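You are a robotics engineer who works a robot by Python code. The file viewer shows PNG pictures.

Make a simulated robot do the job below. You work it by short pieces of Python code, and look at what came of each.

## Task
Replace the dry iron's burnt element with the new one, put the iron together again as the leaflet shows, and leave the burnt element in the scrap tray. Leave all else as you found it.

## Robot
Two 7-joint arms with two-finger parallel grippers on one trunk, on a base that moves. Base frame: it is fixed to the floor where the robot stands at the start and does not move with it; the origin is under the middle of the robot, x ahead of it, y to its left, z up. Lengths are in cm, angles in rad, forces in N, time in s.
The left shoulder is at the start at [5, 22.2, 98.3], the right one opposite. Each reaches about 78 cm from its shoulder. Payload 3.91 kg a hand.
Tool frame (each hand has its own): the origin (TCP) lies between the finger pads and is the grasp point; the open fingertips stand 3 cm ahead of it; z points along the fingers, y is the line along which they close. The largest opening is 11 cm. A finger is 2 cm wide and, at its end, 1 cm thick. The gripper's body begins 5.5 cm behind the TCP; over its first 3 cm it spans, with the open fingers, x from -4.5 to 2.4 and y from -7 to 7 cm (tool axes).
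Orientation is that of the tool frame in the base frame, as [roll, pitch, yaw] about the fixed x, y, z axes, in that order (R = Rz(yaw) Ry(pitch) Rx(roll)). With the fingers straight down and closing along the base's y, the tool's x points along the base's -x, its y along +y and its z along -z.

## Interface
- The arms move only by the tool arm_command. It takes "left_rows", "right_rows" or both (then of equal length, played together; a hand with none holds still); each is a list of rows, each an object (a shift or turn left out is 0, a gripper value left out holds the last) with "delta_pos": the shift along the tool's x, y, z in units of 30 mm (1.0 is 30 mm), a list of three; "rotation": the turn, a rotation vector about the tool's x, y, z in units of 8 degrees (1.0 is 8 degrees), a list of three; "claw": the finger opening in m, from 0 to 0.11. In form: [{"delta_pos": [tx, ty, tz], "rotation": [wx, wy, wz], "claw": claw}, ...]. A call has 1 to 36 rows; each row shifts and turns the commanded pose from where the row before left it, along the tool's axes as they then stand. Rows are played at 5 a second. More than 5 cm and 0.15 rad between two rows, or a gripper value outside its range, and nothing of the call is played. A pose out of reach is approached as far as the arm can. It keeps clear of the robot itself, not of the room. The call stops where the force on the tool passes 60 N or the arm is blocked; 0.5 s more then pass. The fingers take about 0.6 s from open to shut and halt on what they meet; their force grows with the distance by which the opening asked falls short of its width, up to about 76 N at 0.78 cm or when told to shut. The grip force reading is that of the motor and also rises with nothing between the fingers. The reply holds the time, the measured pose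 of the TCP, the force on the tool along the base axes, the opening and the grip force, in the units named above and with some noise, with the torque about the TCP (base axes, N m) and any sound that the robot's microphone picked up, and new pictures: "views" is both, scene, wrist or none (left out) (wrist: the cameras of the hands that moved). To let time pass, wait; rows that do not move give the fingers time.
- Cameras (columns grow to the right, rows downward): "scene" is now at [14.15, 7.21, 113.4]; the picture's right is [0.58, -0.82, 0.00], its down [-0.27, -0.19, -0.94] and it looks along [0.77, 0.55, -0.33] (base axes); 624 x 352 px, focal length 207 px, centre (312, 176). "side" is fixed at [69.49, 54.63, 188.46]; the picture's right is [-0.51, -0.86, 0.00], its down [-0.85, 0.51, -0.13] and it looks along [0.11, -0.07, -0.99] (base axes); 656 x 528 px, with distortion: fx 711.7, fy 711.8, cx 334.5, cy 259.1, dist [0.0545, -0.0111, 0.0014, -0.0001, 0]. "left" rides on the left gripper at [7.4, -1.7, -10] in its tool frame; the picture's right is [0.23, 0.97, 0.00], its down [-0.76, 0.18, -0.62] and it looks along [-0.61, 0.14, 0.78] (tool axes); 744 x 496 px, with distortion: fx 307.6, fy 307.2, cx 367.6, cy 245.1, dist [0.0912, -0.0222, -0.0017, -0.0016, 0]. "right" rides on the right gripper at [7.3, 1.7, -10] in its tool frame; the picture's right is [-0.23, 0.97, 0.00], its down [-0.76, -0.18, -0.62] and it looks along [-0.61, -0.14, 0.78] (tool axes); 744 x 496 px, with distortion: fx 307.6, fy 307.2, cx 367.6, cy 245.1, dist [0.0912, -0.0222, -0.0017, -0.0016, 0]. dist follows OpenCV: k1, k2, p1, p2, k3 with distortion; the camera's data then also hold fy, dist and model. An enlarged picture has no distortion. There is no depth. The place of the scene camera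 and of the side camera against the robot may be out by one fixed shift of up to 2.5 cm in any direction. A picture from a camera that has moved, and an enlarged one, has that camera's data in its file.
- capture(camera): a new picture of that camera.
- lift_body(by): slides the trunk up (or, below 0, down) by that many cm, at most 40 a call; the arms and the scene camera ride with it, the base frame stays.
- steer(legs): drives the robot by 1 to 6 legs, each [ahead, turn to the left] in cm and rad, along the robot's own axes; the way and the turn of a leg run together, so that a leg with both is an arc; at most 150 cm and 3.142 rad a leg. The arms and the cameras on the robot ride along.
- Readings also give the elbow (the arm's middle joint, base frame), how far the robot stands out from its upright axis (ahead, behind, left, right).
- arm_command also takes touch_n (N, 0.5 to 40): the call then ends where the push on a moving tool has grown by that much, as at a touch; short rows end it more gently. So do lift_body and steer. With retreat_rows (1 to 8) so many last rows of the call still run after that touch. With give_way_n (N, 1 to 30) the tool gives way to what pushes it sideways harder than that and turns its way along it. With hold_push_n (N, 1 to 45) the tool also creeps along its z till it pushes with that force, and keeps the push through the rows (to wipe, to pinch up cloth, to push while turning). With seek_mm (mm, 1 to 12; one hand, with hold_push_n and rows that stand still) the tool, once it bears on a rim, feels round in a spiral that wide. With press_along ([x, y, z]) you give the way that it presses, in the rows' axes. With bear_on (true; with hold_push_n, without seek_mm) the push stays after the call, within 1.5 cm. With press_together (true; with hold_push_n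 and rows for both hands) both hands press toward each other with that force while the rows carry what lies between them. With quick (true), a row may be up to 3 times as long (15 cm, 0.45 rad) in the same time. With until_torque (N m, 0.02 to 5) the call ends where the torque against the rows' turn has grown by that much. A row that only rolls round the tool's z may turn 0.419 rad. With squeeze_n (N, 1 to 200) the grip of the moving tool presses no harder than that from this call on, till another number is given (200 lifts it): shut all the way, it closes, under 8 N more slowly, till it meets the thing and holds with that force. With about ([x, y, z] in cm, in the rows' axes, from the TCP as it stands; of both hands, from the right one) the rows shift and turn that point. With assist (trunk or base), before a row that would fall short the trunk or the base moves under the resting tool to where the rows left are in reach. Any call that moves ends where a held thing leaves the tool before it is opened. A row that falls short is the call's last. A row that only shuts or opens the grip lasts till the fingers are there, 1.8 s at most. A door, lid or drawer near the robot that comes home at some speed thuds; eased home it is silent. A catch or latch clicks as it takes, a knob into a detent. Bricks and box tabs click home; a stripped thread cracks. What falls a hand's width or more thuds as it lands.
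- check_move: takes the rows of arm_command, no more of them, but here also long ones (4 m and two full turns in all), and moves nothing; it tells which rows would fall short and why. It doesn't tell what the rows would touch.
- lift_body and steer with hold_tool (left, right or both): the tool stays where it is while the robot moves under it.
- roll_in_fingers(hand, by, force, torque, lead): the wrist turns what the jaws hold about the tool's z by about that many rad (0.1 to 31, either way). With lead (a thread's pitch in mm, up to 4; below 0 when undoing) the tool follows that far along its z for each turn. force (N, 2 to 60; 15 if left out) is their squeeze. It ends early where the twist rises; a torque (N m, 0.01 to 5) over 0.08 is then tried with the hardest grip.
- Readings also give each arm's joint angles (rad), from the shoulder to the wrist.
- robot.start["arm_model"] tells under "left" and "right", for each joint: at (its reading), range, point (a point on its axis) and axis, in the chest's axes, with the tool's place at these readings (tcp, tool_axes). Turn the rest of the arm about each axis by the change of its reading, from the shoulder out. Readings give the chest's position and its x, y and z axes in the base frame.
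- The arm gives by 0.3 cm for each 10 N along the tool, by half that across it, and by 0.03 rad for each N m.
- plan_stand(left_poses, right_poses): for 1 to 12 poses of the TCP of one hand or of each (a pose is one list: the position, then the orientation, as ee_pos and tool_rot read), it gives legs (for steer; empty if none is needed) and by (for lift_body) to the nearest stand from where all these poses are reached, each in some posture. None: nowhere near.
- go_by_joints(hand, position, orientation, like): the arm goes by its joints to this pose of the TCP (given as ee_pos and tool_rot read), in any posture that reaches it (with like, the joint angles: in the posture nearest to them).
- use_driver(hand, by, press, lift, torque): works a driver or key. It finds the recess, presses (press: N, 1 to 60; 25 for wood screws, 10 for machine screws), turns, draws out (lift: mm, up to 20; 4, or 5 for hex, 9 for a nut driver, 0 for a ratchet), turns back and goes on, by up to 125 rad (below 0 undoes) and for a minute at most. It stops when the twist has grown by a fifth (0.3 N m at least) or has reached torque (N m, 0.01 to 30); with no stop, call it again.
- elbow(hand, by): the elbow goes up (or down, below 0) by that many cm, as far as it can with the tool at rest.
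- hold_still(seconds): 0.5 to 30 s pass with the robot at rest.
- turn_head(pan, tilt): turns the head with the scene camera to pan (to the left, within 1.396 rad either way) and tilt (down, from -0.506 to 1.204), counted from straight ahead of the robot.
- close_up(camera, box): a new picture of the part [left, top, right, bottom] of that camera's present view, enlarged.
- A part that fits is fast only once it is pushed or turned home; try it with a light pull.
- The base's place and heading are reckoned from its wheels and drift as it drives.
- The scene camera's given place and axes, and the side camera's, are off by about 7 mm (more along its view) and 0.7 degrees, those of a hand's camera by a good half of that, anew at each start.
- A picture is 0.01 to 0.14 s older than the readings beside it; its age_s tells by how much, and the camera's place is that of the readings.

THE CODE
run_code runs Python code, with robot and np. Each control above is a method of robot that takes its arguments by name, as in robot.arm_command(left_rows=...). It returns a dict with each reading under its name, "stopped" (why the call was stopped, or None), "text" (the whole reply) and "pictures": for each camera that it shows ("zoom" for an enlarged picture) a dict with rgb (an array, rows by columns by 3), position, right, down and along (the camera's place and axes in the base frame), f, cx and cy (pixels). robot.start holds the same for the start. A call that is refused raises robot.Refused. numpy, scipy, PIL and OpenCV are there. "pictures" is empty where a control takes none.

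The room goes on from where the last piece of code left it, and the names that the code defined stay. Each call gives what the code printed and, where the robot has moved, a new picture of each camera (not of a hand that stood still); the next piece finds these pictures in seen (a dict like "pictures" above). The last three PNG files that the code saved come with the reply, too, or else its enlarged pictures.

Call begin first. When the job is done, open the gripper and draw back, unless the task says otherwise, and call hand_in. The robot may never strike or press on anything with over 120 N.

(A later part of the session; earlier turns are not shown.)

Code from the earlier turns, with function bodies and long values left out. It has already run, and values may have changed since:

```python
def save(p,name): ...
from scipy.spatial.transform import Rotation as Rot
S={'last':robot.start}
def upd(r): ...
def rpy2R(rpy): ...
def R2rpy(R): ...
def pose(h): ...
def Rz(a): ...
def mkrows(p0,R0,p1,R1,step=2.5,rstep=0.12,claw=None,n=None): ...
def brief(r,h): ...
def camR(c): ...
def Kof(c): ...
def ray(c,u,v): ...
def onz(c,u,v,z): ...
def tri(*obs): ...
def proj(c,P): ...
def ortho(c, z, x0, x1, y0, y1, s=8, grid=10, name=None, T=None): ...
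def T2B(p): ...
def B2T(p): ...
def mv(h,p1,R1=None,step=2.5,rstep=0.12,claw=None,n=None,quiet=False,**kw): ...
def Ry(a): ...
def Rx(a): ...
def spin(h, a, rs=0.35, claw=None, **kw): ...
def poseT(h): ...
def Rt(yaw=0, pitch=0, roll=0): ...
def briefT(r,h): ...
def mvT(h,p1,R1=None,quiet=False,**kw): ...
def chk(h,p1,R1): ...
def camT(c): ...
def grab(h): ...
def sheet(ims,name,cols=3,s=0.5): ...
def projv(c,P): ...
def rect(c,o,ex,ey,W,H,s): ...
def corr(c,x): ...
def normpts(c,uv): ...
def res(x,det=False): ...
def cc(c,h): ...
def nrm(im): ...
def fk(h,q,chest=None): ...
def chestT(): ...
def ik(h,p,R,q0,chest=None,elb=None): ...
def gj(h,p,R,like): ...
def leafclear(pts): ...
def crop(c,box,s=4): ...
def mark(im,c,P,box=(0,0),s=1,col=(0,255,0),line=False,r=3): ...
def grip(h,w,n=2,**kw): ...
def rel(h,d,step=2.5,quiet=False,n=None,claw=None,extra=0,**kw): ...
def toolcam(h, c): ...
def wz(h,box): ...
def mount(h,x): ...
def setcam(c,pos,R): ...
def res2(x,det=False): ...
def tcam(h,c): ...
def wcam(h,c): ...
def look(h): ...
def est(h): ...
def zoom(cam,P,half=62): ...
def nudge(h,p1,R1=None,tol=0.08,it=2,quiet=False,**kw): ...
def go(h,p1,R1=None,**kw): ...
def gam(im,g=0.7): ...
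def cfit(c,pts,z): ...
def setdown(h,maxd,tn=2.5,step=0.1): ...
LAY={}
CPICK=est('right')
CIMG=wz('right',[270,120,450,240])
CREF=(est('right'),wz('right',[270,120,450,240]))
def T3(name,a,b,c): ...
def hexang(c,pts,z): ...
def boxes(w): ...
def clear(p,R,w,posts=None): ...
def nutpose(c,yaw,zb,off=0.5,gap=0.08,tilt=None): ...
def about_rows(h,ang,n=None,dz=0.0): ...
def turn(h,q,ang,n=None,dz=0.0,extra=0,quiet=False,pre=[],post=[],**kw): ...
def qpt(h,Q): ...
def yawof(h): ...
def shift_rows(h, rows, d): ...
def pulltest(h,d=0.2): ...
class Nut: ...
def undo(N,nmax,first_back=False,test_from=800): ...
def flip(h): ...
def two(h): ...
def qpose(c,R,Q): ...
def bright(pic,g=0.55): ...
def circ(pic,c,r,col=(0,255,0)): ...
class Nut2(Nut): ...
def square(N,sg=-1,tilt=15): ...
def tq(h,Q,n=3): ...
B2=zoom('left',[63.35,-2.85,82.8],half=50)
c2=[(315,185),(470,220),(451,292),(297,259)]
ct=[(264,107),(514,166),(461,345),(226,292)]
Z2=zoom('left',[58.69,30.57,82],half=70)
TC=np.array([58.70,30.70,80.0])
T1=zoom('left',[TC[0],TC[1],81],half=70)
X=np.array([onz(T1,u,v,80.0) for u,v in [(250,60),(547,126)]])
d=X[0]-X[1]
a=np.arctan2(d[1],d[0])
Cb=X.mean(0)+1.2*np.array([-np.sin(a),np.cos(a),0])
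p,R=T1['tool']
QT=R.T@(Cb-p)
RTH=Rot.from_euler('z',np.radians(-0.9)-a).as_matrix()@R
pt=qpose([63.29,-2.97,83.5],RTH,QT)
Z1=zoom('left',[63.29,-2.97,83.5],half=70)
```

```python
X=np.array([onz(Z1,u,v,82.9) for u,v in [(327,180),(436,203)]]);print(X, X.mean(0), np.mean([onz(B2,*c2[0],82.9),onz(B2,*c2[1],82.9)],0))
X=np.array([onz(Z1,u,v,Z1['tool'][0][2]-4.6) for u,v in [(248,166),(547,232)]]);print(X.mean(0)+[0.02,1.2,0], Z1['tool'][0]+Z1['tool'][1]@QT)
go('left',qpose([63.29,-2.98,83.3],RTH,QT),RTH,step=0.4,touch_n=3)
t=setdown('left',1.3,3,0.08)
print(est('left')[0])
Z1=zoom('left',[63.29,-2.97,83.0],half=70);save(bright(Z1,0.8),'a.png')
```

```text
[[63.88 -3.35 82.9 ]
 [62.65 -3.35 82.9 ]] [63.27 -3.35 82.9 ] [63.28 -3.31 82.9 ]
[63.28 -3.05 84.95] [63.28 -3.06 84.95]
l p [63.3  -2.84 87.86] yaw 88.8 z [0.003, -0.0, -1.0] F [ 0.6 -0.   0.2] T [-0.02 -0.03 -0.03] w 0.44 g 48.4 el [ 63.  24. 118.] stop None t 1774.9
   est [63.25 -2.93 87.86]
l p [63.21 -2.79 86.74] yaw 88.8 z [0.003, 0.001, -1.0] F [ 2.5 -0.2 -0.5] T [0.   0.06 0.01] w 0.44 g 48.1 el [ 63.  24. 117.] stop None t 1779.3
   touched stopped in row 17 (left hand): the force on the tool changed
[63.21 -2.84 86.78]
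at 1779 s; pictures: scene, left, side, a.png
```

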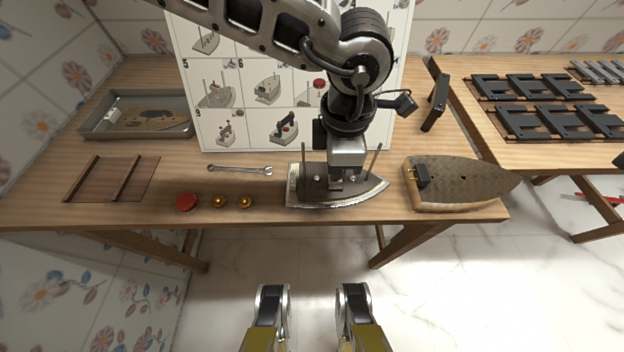

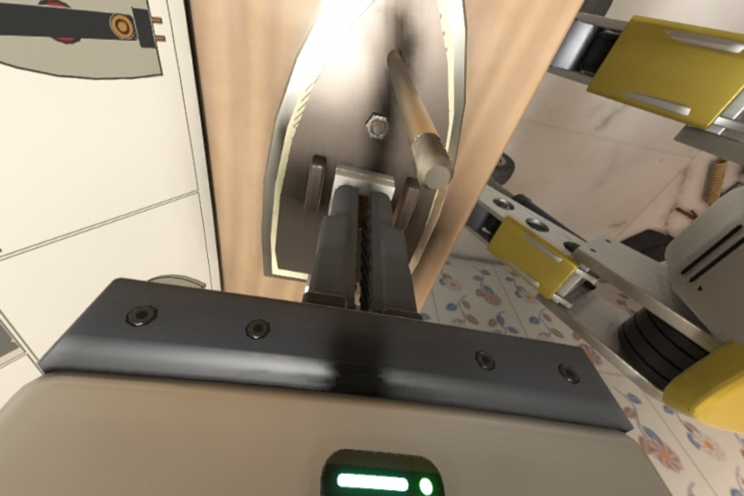

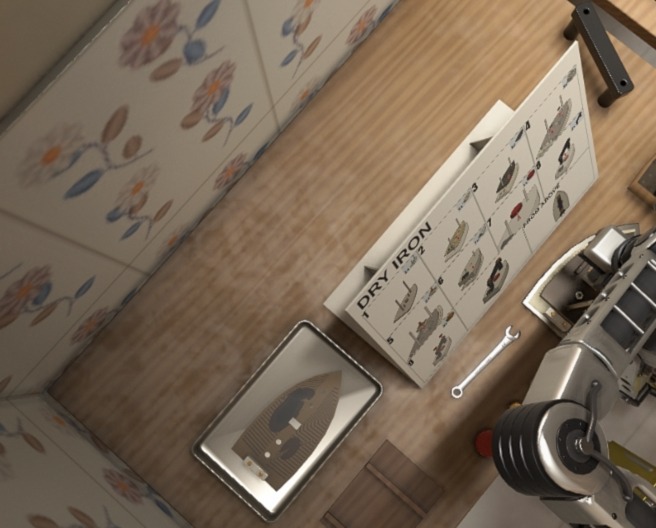

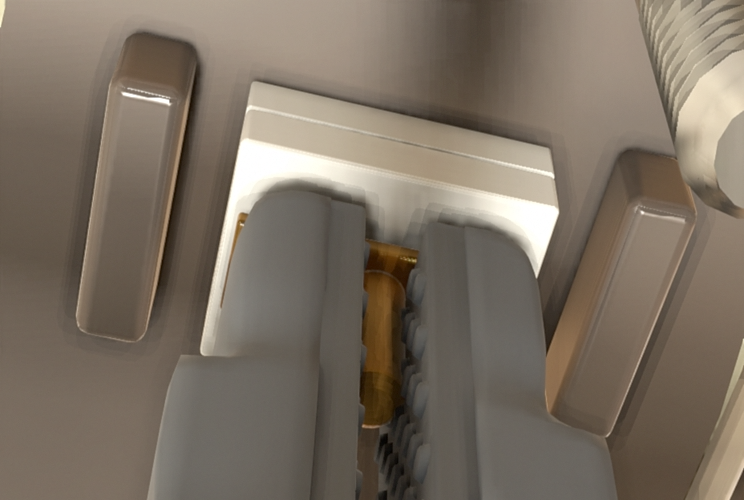

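```python
def heard(r): return [l for l in r['text'].split('\n') if 'heard' in l]
def setdown(h,maxd,tn=2.5,step=0.1):
    r=rel(h,[0,0,-maxd],step=step,touch_n=tn,quiet=True)
    r2=upd(robot.hold_still(seconds=0.5));briefT(r2,h)
    print('   touched' if r['stopped'] else '   NO touch', (r['stopped'] or '')[:60],heard(r))
    return bool(r['stopped'])
rel('left',[0.06,-0.03,0],n=1,extra=2)
r=upd(robot.arm_command(left_rows=[{}]*8,hold_push_n=15));briefT(r,'left')
print(est('left')[0])
```

```text
l p [63.21 -2.79 86.74] yaw 88.7 z [0.003, 0.001, -1.0] F [ 0.5 -0.1  0.2] T [0.01 0.01 0.01] w 0.44 g 48.4 el [ 63.  24. 117.] stop None t 1780.0
l p [63.21 -2.79 86.74] yaw 88.8 z [0.003, 0.001, -1.0] F [ 0.   2.5 14. ] T [0.09 0.07 0.02] w 0.44 g 48.7 el [ 64.  24. 117.] stop None t 1781.8
[63.21 -2.84 86.78]
at 1782 s; pictures: scene, side
```

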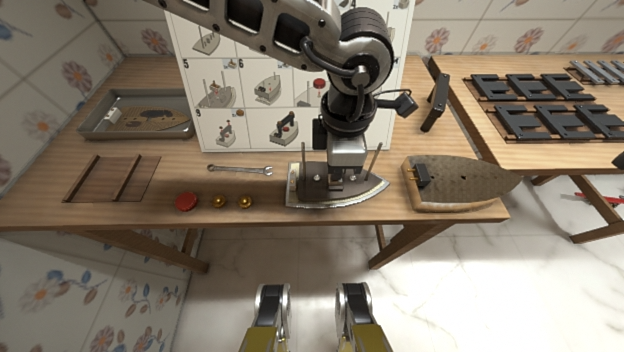

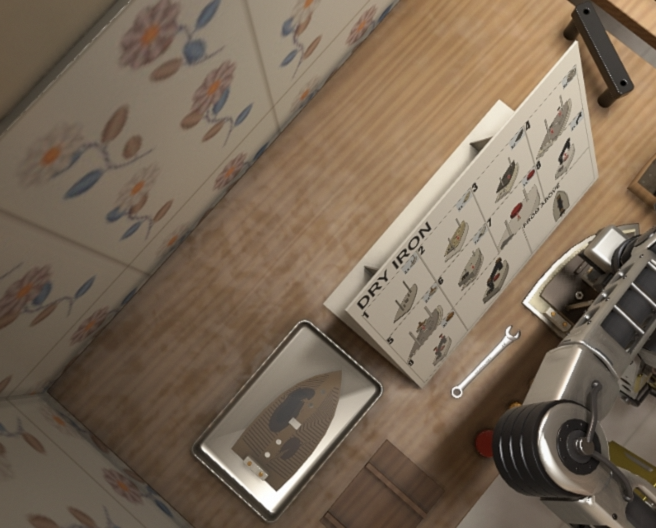

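```python
SND=[]
def upd(r):
    if 'left_ee_pos' in r or 'right_ee_pos' in r:
        S['last']={**S['last'],**r}
    for l in r.get('text','').split('\n'):
        if 'heard' in l: SND.append((r.get('clock'),l));print('   SOUND',r.get('clock'),l)
    return r
r=upd(robot.hold_still(seconds=0.5));briefT(r,'left')
for i in range(8):
    r=rel('left',[0,0,0.1],n=1,extra=3,quiet=True);f=B2T(r.get('left_mean force',r['left_force']));print(poseT('left')[0],f)
    if f[2]<-2.5 or poseT('left')[0][2]>86.95: break
```

```text
l p [63.21 -2.79 86.74] yaw 88.8 z [0.003, 0.001, -1.0] F [-0.3  2.9 13.8] T [0.08 0.07 0.02] w 0.44 g 48.7 el [ 64.  24. 117.] stop None t 1782.3
[63.22 -2.8  86.74] [-0.88  3.95 11.72]
[63.22 -2.8  86.74] [-0.36  3.69  9.98]
[63.21 -2.79 86.74] [-0.19  2.29  7.5 ]
[63.22 -2.79 86.74] [0.18 1.21 6.67]
[63.23 -2.81 86.74] [-2.09  2.95  4.87]
[63.23 -2.8  86.74] [-2.19  0.91  2.48]
[63.23 -2.8  86.74] [-3.08 -0.35  0.21]
[63.22 -2.79 86.74] [-0.6  -0.63 -3.07]
at 1790 s; pictures: scene, side
```

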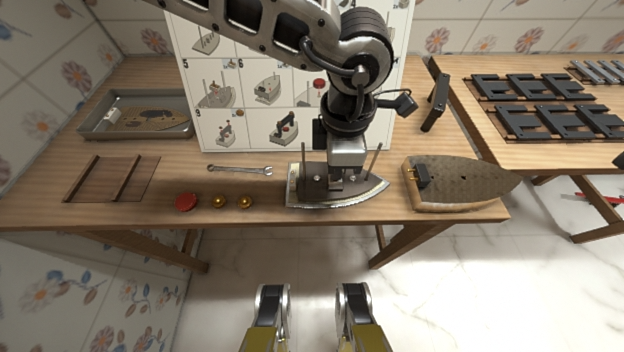

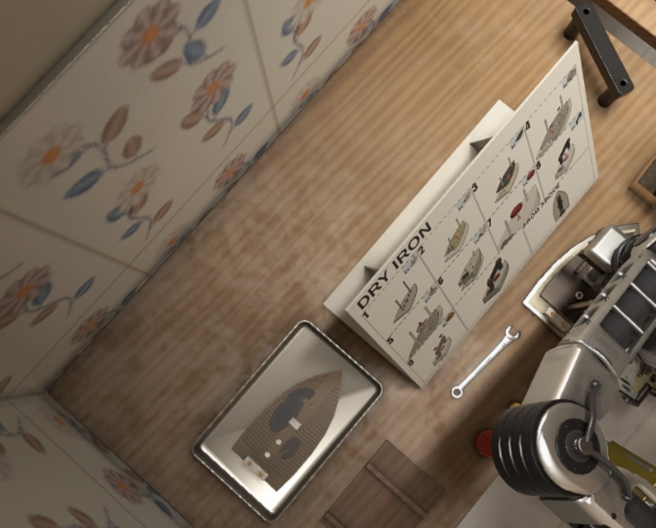

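```python
r=rel('left',[0,0,0.06],n=1,extra=3,quiet=True);f=B2T(r.get('left_mean force',r['left_force']));print(poseT('left')[0],f)
r=rel('left',[0,0,-0.25],n=1,extra=3,quiet=True);f=B2T(r.get('left_mean force',r['left_force']));print(poseT('left')[0],f)
grip('left',0.02,2)
rel('left',[0,0,3],step=1,touch_n=4)
Z1=zoom('left',[63.29,-2.97,83.5],half=70);save(bright(Z1,0.8),'a.png')
rel('left',[0,0,10],step=2)
Z2=zoom('left',[63.29,-2.97,83.5],half=70);save(bright(Z2,0.8),'b.png')
print(SND)
```

```text
[63.22 -2.79 86.74] [-0.37 -0.32 -6.36]
[63.22 -2.79 86.74] [-0.5   0.23 -0.68]
l p [63.23 -2.8  86.74] yaw 88.7 z [0.003, -0.0, -1.0] F [ 0.3 -0.8  0.2] T [0.02 0.   0.01] w 2.02 g 0.1 el [ 63.  24. 116.] stop None t 1792.1
l p [63.31 -2.87 89.79] yaw 88.7 z [0.003, -0.0, -1.0] F [-0.7  0.1  0.6] T [0.01 0.03 0.  ] w 2.02 g 0.1 el [ 63.  25. 118.] stop None t 1793.8
l p [63.34 -2.79 99.85] yaw 88.9 z [0.002, -0.003, -1.0] F [-0.3  0.6 -0.6] T [0.01 0.03 0.03] w 2.02 g 0.0 el [ 62.  26. 122.] stop None t 1795.3
[]
at 1795 s; pictures: scene, left, side, a.png, b.png
```

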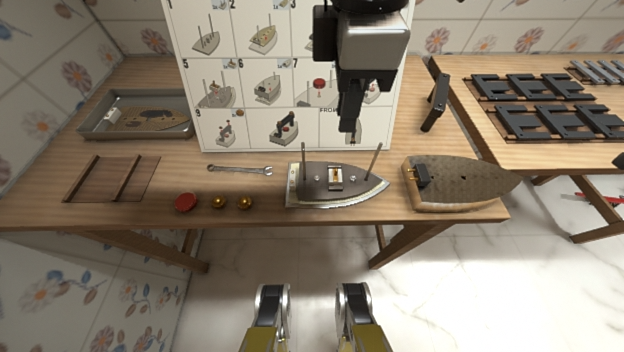

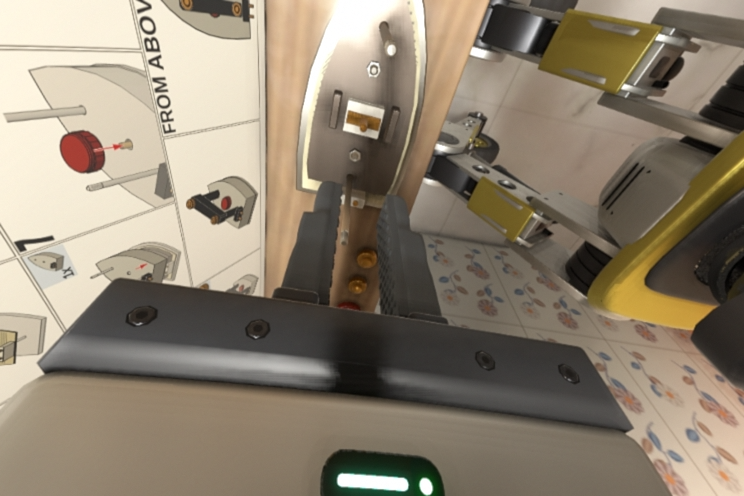

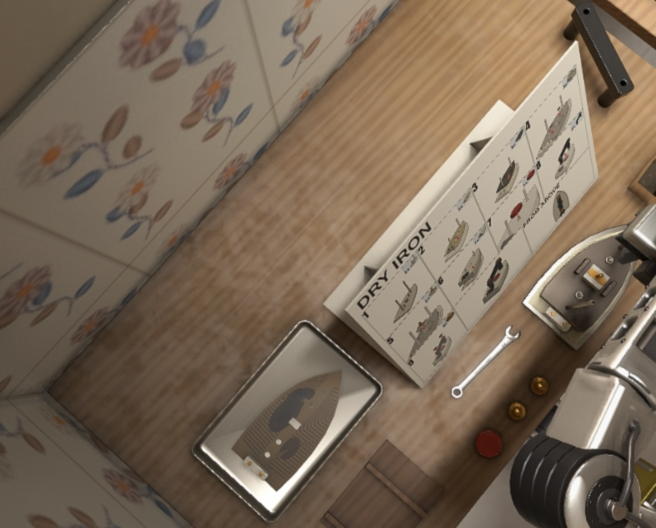

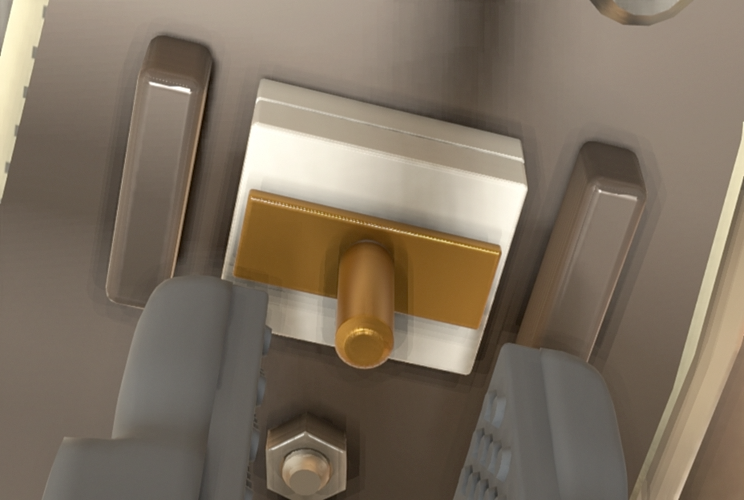

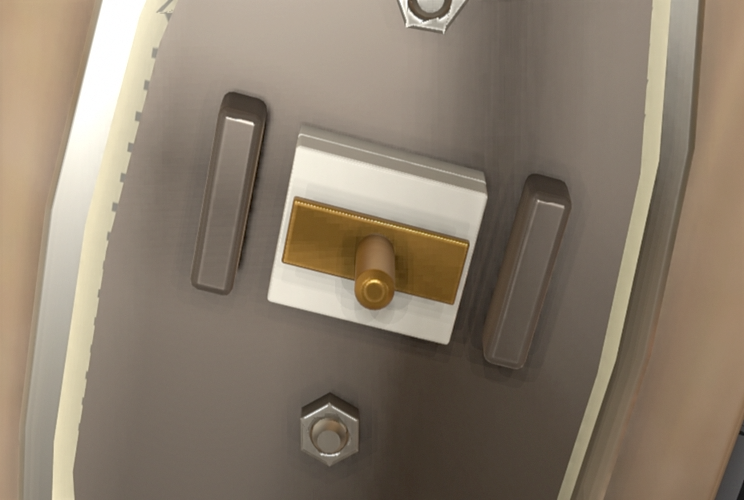

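```python
SP=tri((Z1,363,343),(Z2,375,291));print(SP)
mvT('left',[56,30,102],Rt(89),step=2.5)
print('CPICK',CPICK,'LAY',LAY['cover'])
mvT('right',[60,-15,104],Rt(-90.5),step=2.5,claw=0.056)
go('right',[63.5,-2,101],Rt(-90.5),step=2.5)
PA=zoom('right',[63.45,3.08,92.5],half=40);PB_=zoom('right',[63.25,-8.87,92.5],half=40)
save(circ(PA,[63.45,3.08,92.5],0.3),'a.png');save(circ(PB_,[63.25,-8.87,92.5],0.3),'b.png')
save(CREF if isinstance(CREF,dict) else {'rgb':CREF},'c.png')
```

```text
(array([63.28, -2.96, 85.58]), [0.06, 0.06])
l p [ 55.69  29.94 102.06] yaw 88.6 z [0.006, -0.0, -1.0] F [-0.2 -0.3  0. ] T [0.03 0.01 0.  ] w 2.02 g 0.1 el [ 39.  53. 114.] stop None t 1798.5
CPICK (array([63.6 ,  5.79, 87.98]), array([[ 0.01,  1.  ,  0.  ],
       [ 1.  , -0.01, -0.  ],
       [-0.  ,  0.  , -1.  ]])) LAY (array([ 62.38, -18.34,  87.16]), array([[ 0.01,  1.  , -0.  ],
       [ 1.  , -0.01,  0.  ],
       [-0.  , -0.  , -1.  ]]))
r p [ 60.06 -14.85 103.97] yaw -90.7 z [-0.001, -0.001, -1.0] F [ 0.4  0.2 -0.4] T [ 0.01 -0.    0.01] w 5.61 g 0.0 el [ 53. -42. 117.] stop None t 1800.3
r p [ 63.5   -2.   101.01] yaw -90.6 z [-0.001, -0.001, -1.0] F [ 0.3  0.5 -0.9] T [ 0.    0.   -0.04] w 5.61 g 0.0 el [ 61. -31. 118.] stop None t 1802.9
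   est [ 63.48  -1.96 101.  ]
Traceback (most recent call last):
  File "code147", line 8, in <module>
    save(CREF if isinstance(CREF,dict) else {'rgb':CREF},'c.png')
    ~~~~^^^^^^^^^^^^^^^^^^^^^^^^^^^^^^^^^^^^^^^^^^^^^^^^^^^^^^^^^
  File "code1", line 7, in save
    Image.fromarray(p['rgb']).save(name)
    ~~~~~~~~~~~~~~~^^^^^^^^^^
AttributeError: 'tuple' object has no attribute '__array_interface__'
at 1803 s; pictures: scene, right, left, side, a.png, b.png
```

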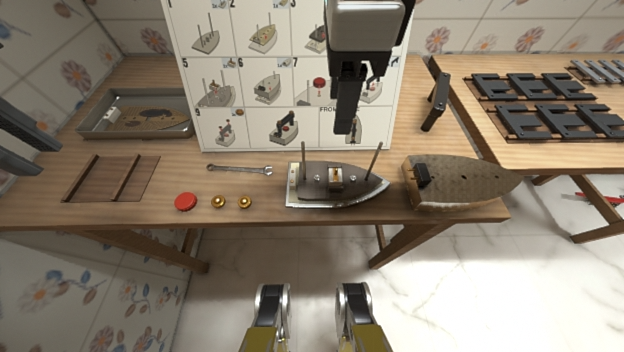

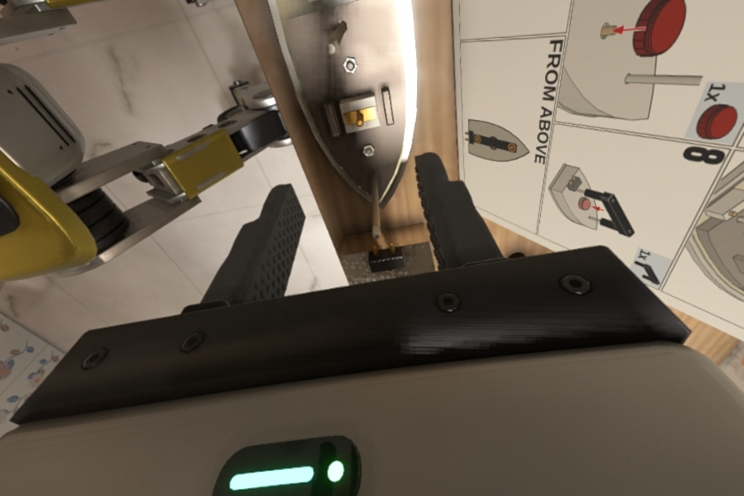

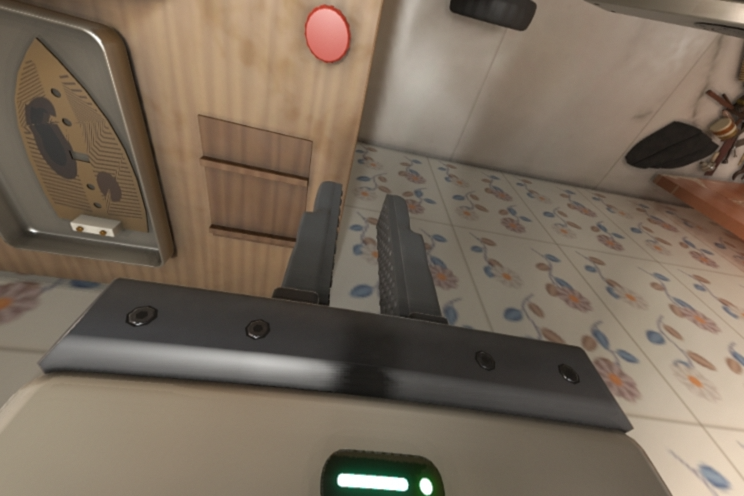

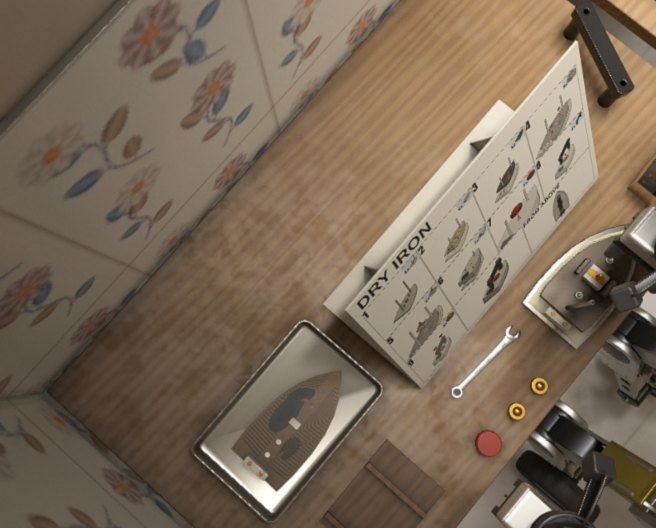

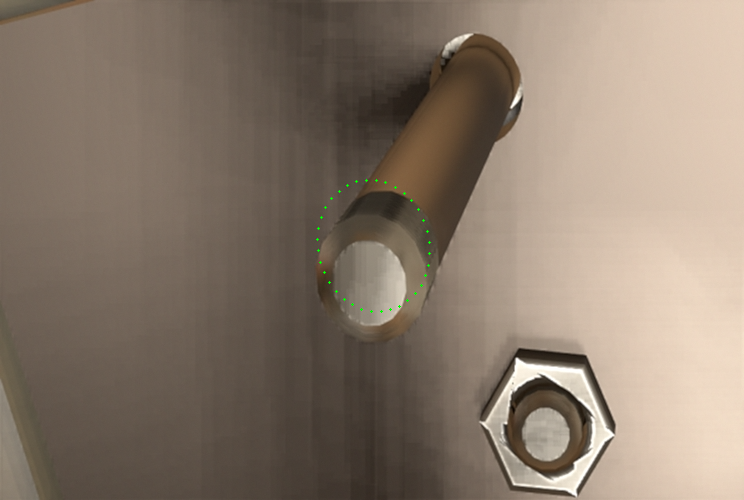

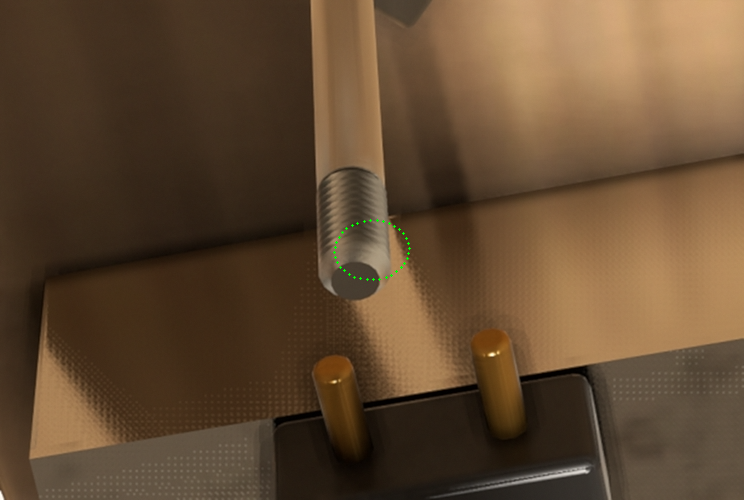

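```python
print(type(CREF),[type(x) for x in CREF])
go('right',[63.5,-11,101],Rt(-90.5),step=2.5)
PF2=zoom('right',[63.25,-8.87,92.6],half=40);save(circ(PF2,[63.25,-8.87,92.6],0.3),'b.png')
go('right',[63.5,6,101],Rt(-90.5),step=2.5)
PA2=zoom('right',[63.45,3.08,92.6],half=40);save(circ(PA2,[63.45,3.08,92.6],0.3),'a.png')
```

```text
<class 'tuple'> [<class 'tuple'>, <class 'dict'>]
r p [ 63.69 -10.92 101.05] yaw -90.6 z [-0.001, -0.001, -1.0] F [-0.3 -0.4  0.8] T [0.03 0.01 0.  ] w 5.61 g 0.1 el [ 57. -39. 116.] stop None t 1805.3
   est [ 63.61 -10.95 101.04]
r p [ 63.36   6.   100.96] yaw -90.5 z [0.008, 0.006, -1.0] F [-0.2  0.3  0. ] T [-0.02  0.01 -0.05] w 5.61 g 0.1 el [ 63. -23. 118.] stop None t 1808.3
   est [ 63.35   5.95 100.92]
at 1808 s; pictures: scene, right, side, b.png, a.png
```

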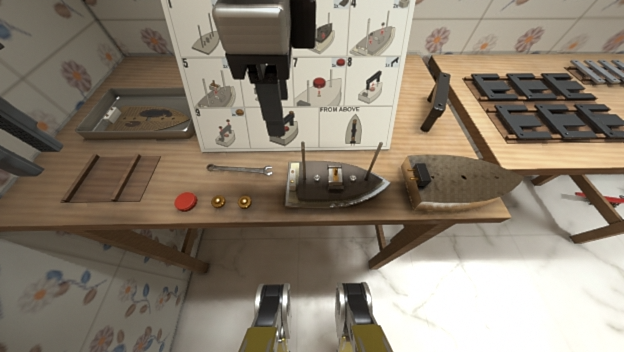

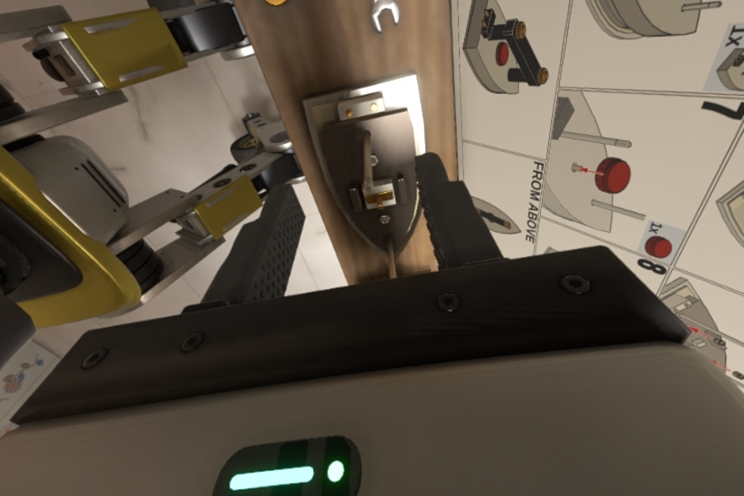

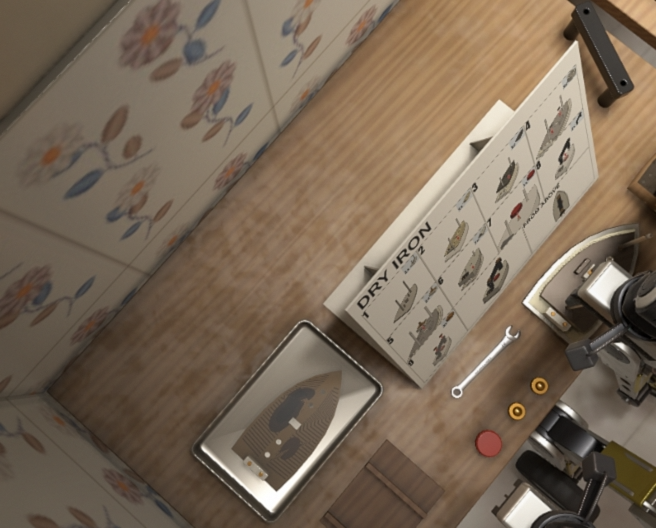

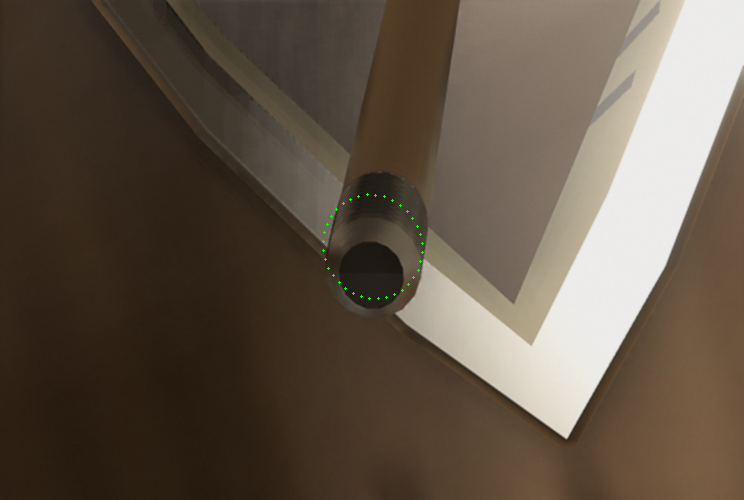

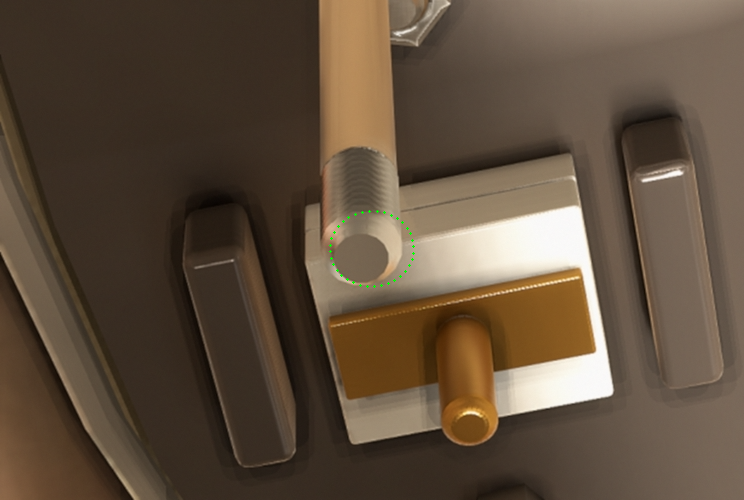

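```python
PR=tri((PA,370,283),(PA2,362,258));PFt=tri((PB_,355,280),(PF2,371,275));print(PR,PFt)
print(CREF[0])
save(CREF[1],'c.png')
mvT('right',[62.4,-18.35,101],Rt(-90.5),step=2.5)
go('right',[62.4,-18.35,92.5],Rt(-90.5),step=2)
Z1=zoom('right',[62.4,-20,85],half=130);save(Z1,'a.png')
save(CIMG if isinstance(CIMG,dict) else CIMG[1],'b.png')
```

```text
(array([63.35,  2.91, 92.38]), [0.01, 0.01]) (array([63.14, -9.01, 92.65]), [0.06, 0.06])
(array([63.66,  5.78, 95.63]), array([[ 0.01,  1.  ,  0.  ],
       [ 1.  , -0.01,  0.  ],
       [ 0.  ,  0.  , -1.  ]]))
r p [ 62.34 -18.56 101.16] yaw -90.4 z [0.002, 0.003, -1.0] F [ 0.1  0.3 -0.6] T [-0.01  0.01  0.  ] w 5.61 g 0.1 el [ 51. -45. 115.] stop None t 1810.8
r p [ 62.29 -18.36  92.48] yaw -90.7 z [0.001, 0.001, -1.0] F [-0.1  0.4 -0.4] T [-0.03 -0.01  0.04] w 5.61 g 0.1 el [ 52. -45. 112.] stop None t 1813.1
   est [ 62.25 -18.36  92.43]
at 1813 s; pictures: scene, right, side, c.png, a.png, b.png
```

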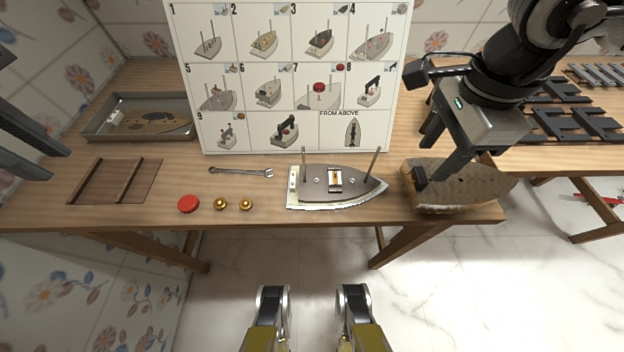

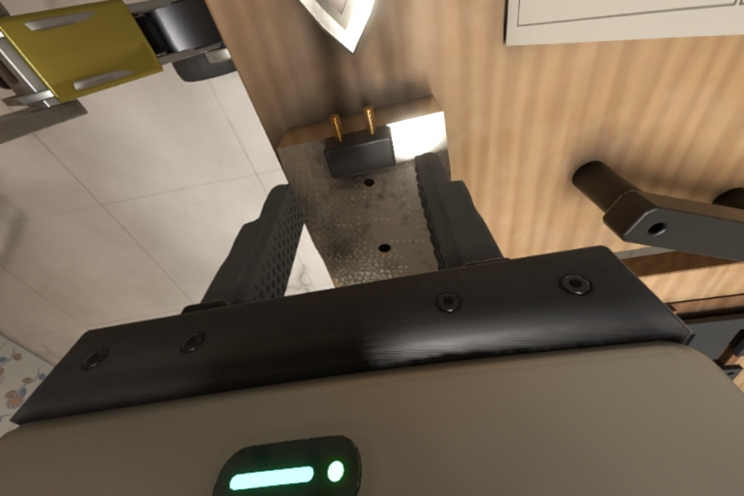

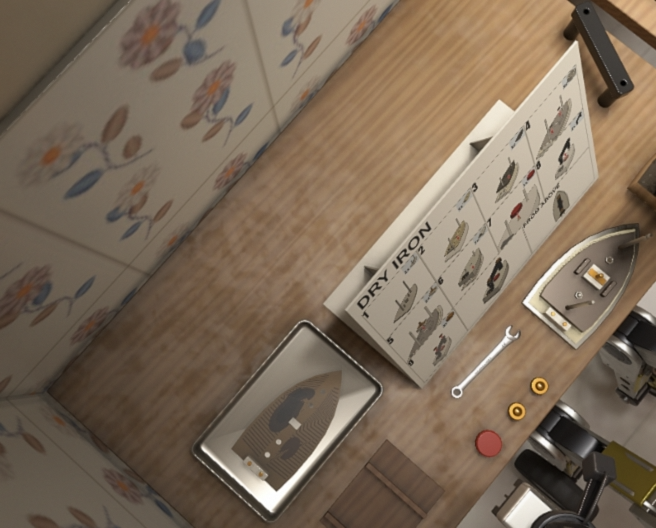

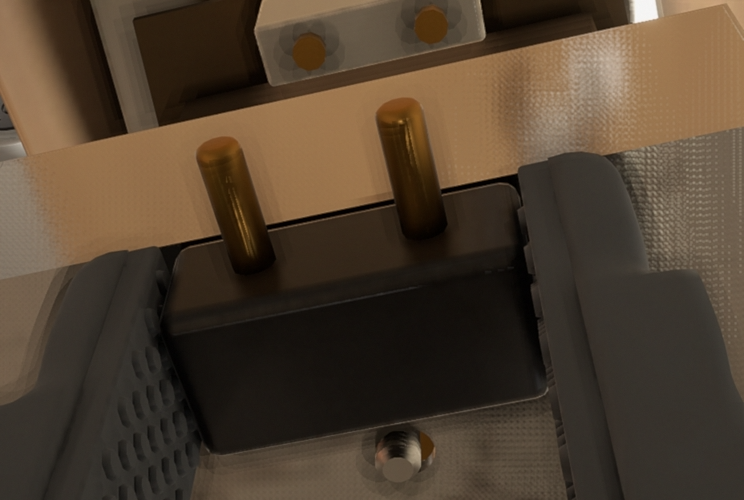

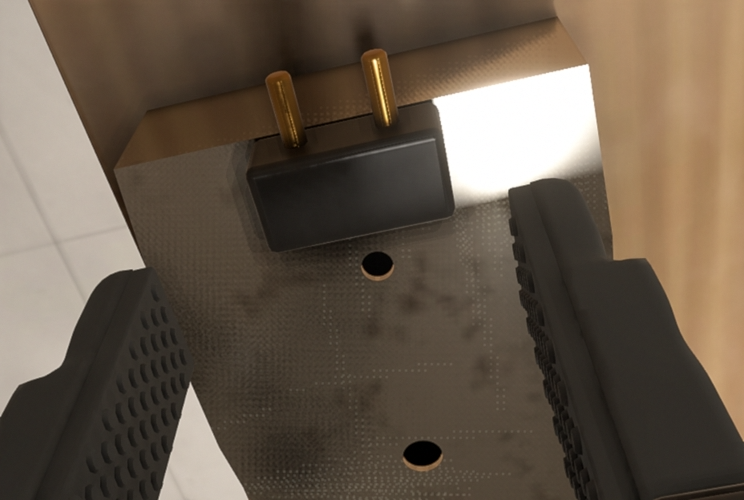

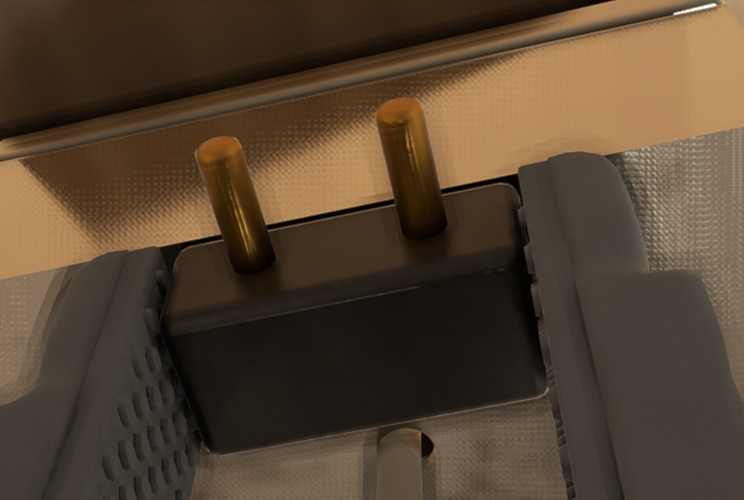

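```python
print(onz(Z1,377,266,83.8),onz(Z1,422,455,83.8))
go('right',[62.4,-29,96],Rt(-90.5),step=2)
H1=zoom('right',[62.3,-21.1,83.8],half=45);H2=zoom('right',[62.2,-27,83.8],half=45);H3=zoom('right',[62.1,-33,83.8],half=45)
save(H1,'a.png');save(H2,'b.png');save(H3,'c.png')
```

```text
[ 62.27 -21.1   83.8 ] [ 62.13 -26.91  83.8 ]
r p [ 62.44 -29.1   96.06] yaw -90.6 z [0.002, 0.004, -1.0] F [0.3 0.6 0.2] T [-0.   -0.01  0.02] w 5.61 g 0.1 el [ 42. -50. 111.] stop None t 1815.8
   est [ 62.41 -29.04  96.04]
at 1816 s; pictures: scene, right, side, a.png, b.png, c.png
```

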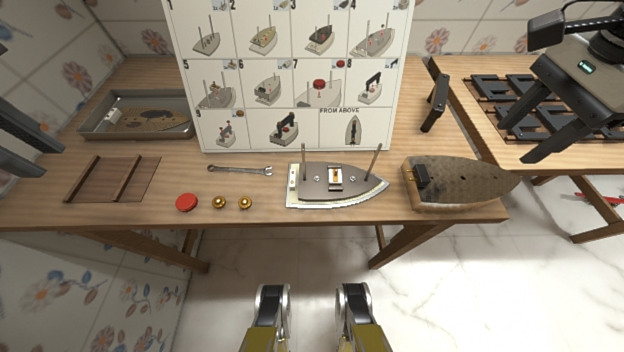

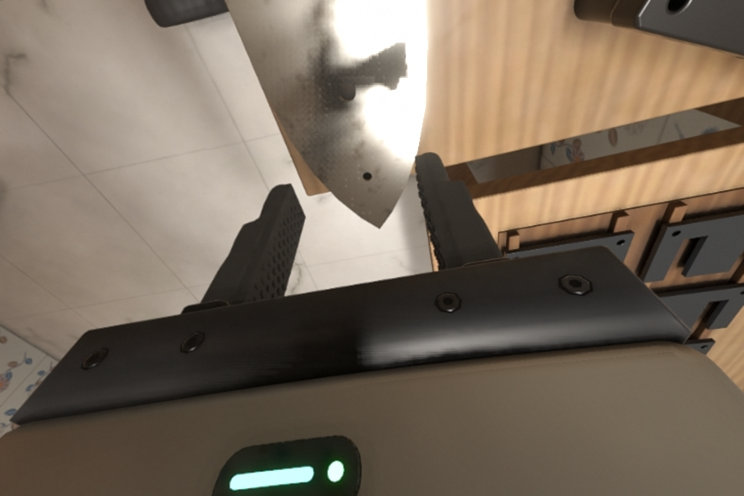

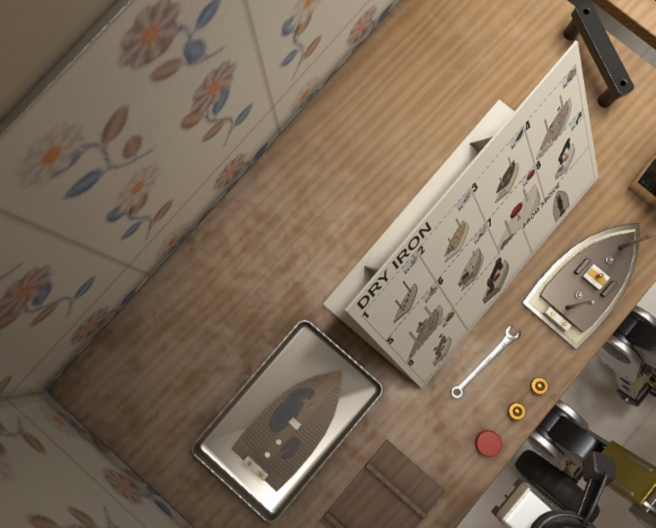

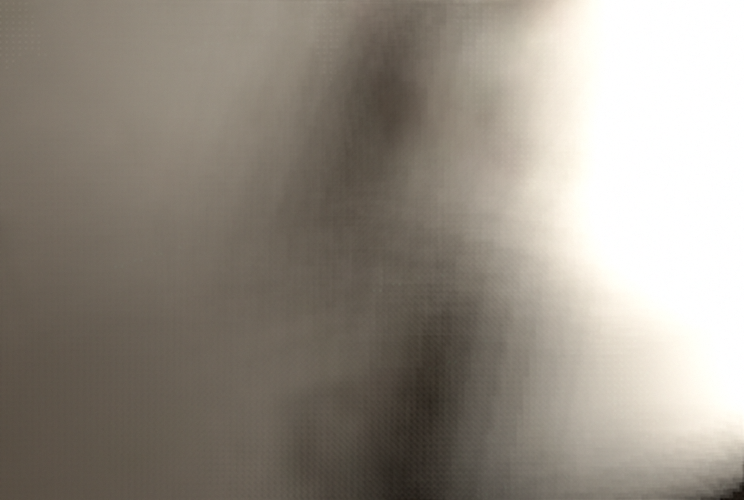

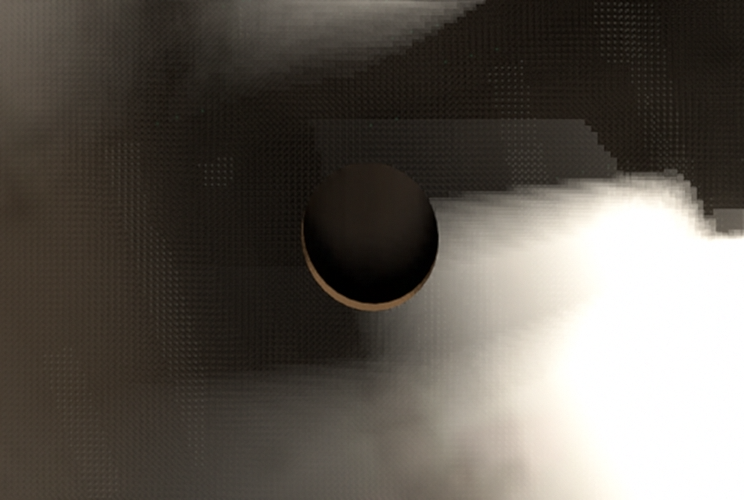

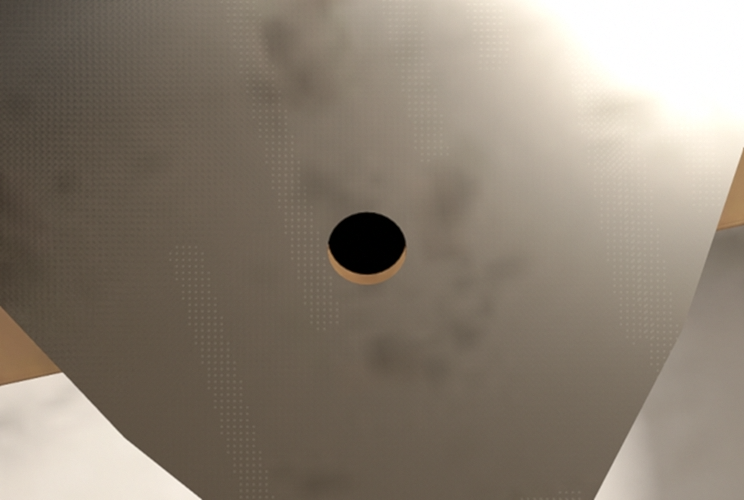

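```python
hs=onz(H2,370,237,83.8);hf=onz(H3,367,248,83.8);hr=onz(Z1,377,266,83.8);hs1=onz(Z1,422,455,83.8);print(hr,hs1,hs,hf)
print('yaw from pairs',np.degrees(np.arctan2(-(hr-hs1)[0],(hr-hs1)[1])),np.degrees(np.arctan2(-(hs-hf)[0],(hs-hf)[1])),np.degrees(np.arctan2(-(hr-hf)[0],(hr-hf)[1])))
go('right',[62.33,-18.38,94],Rt(-90.8),step=2)
go('right',[62.33,-18.38,87.2],Rt(-90.8),step=1,touch_n=4)
C0=wz('right',[270,120,450,240]);save(C0,'a.png')
```

```text
[ 62.27 -21.1   83.8 ] [ 62.13 -26.91  83.8 ] [ 62.2  -26.93  83.8 ] [ 62.06 -32.99  83.8 ]
yaw from pairs -1.3940495282945207 -1.3297335408440942 -1.045106287768691
r p [ 62.3  -18.18  94.07] yaw -91.0 z [0.001, 0.001, -1.0] F [0.1 0.6 0.2] T [ 0.01 -0.01  0.01] w 5.61 g 0.0 el [ 52. -45. 112.] stop None t 1818.4
   est [ 62.28 -18.28  94.07]
r p [ 62.39 -18.32  87.14] yaw -90.7 z [-0.001, 0.001, -1.0] F [ 0.1  0.1 -0.6] T [ 0.02 -0.02  0.03] w 5.61 g 0.0 el [ 51. -45. 109.] stop None t 1822.5
   est [ 62.35 -18.33  87.14]
at 1823 s; pictures: scene, right, side, a.png
```

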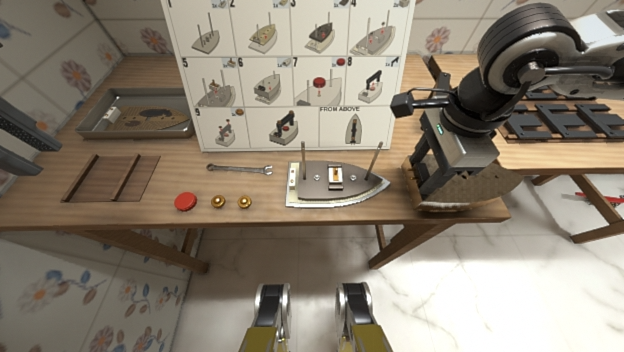

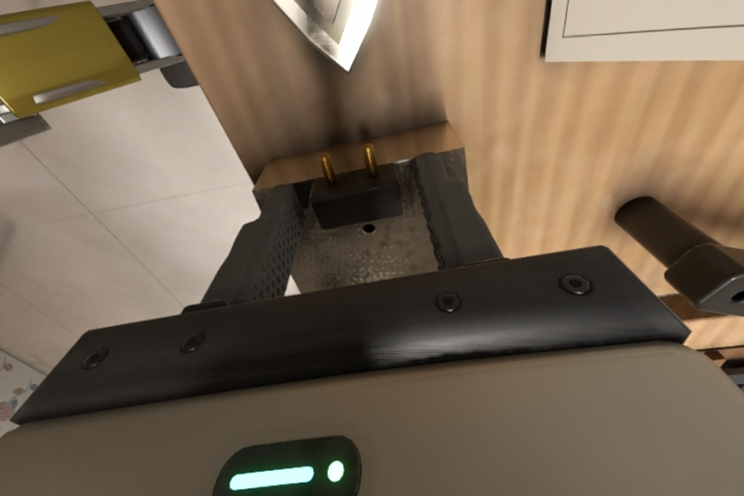

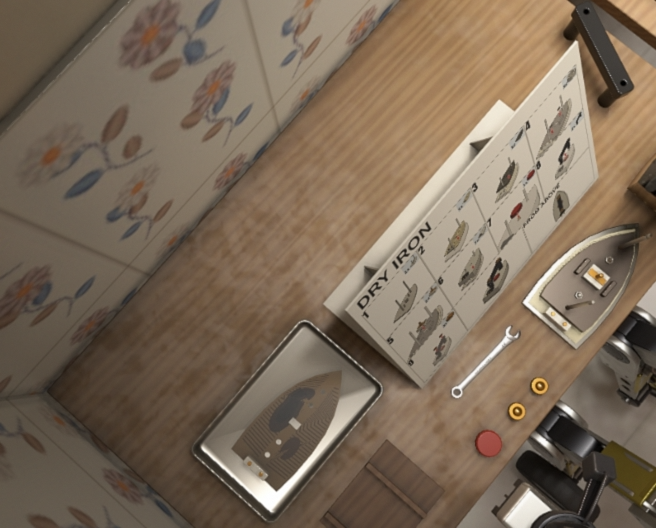

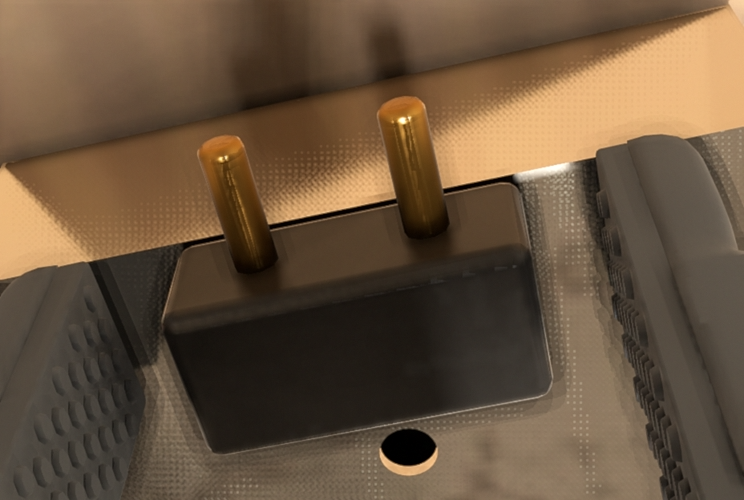

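```python
CBX=[270,120,450,240]
grip('right',0.0,2,squeeze_n=200)
C1=wcam('right',wz('right',CBX));save(C1,'a.png')
rel('right',[0,0,1.5],step=0.5,extra=2)
C2=wcam('right',wz('right',CBX));save(C2,'b.png')
```

```text
r p [ 62.39 -18.31  87.14] yaw -91.0 z [0.001, 0.003, -1.0] F [0.2 0.3 0.4] T [ 0.02 -0.01 -0.02] w 3.93 g 76.3 el [ 51. -45. 109.] stop None t 1823.5
r p [ 62.41 -18.17  88.77] yaw -91.0 z [-0.003, 0.005, -1.0] F [-0.  -0.1 -3.1] T [ 0.16 -0.02  0.  ] w 3.93 g 76.6 el [ 51. -45. 110.] stop None t 1824.8
at 1825 s; pictures: scene, right, side, a.png, b.png
```

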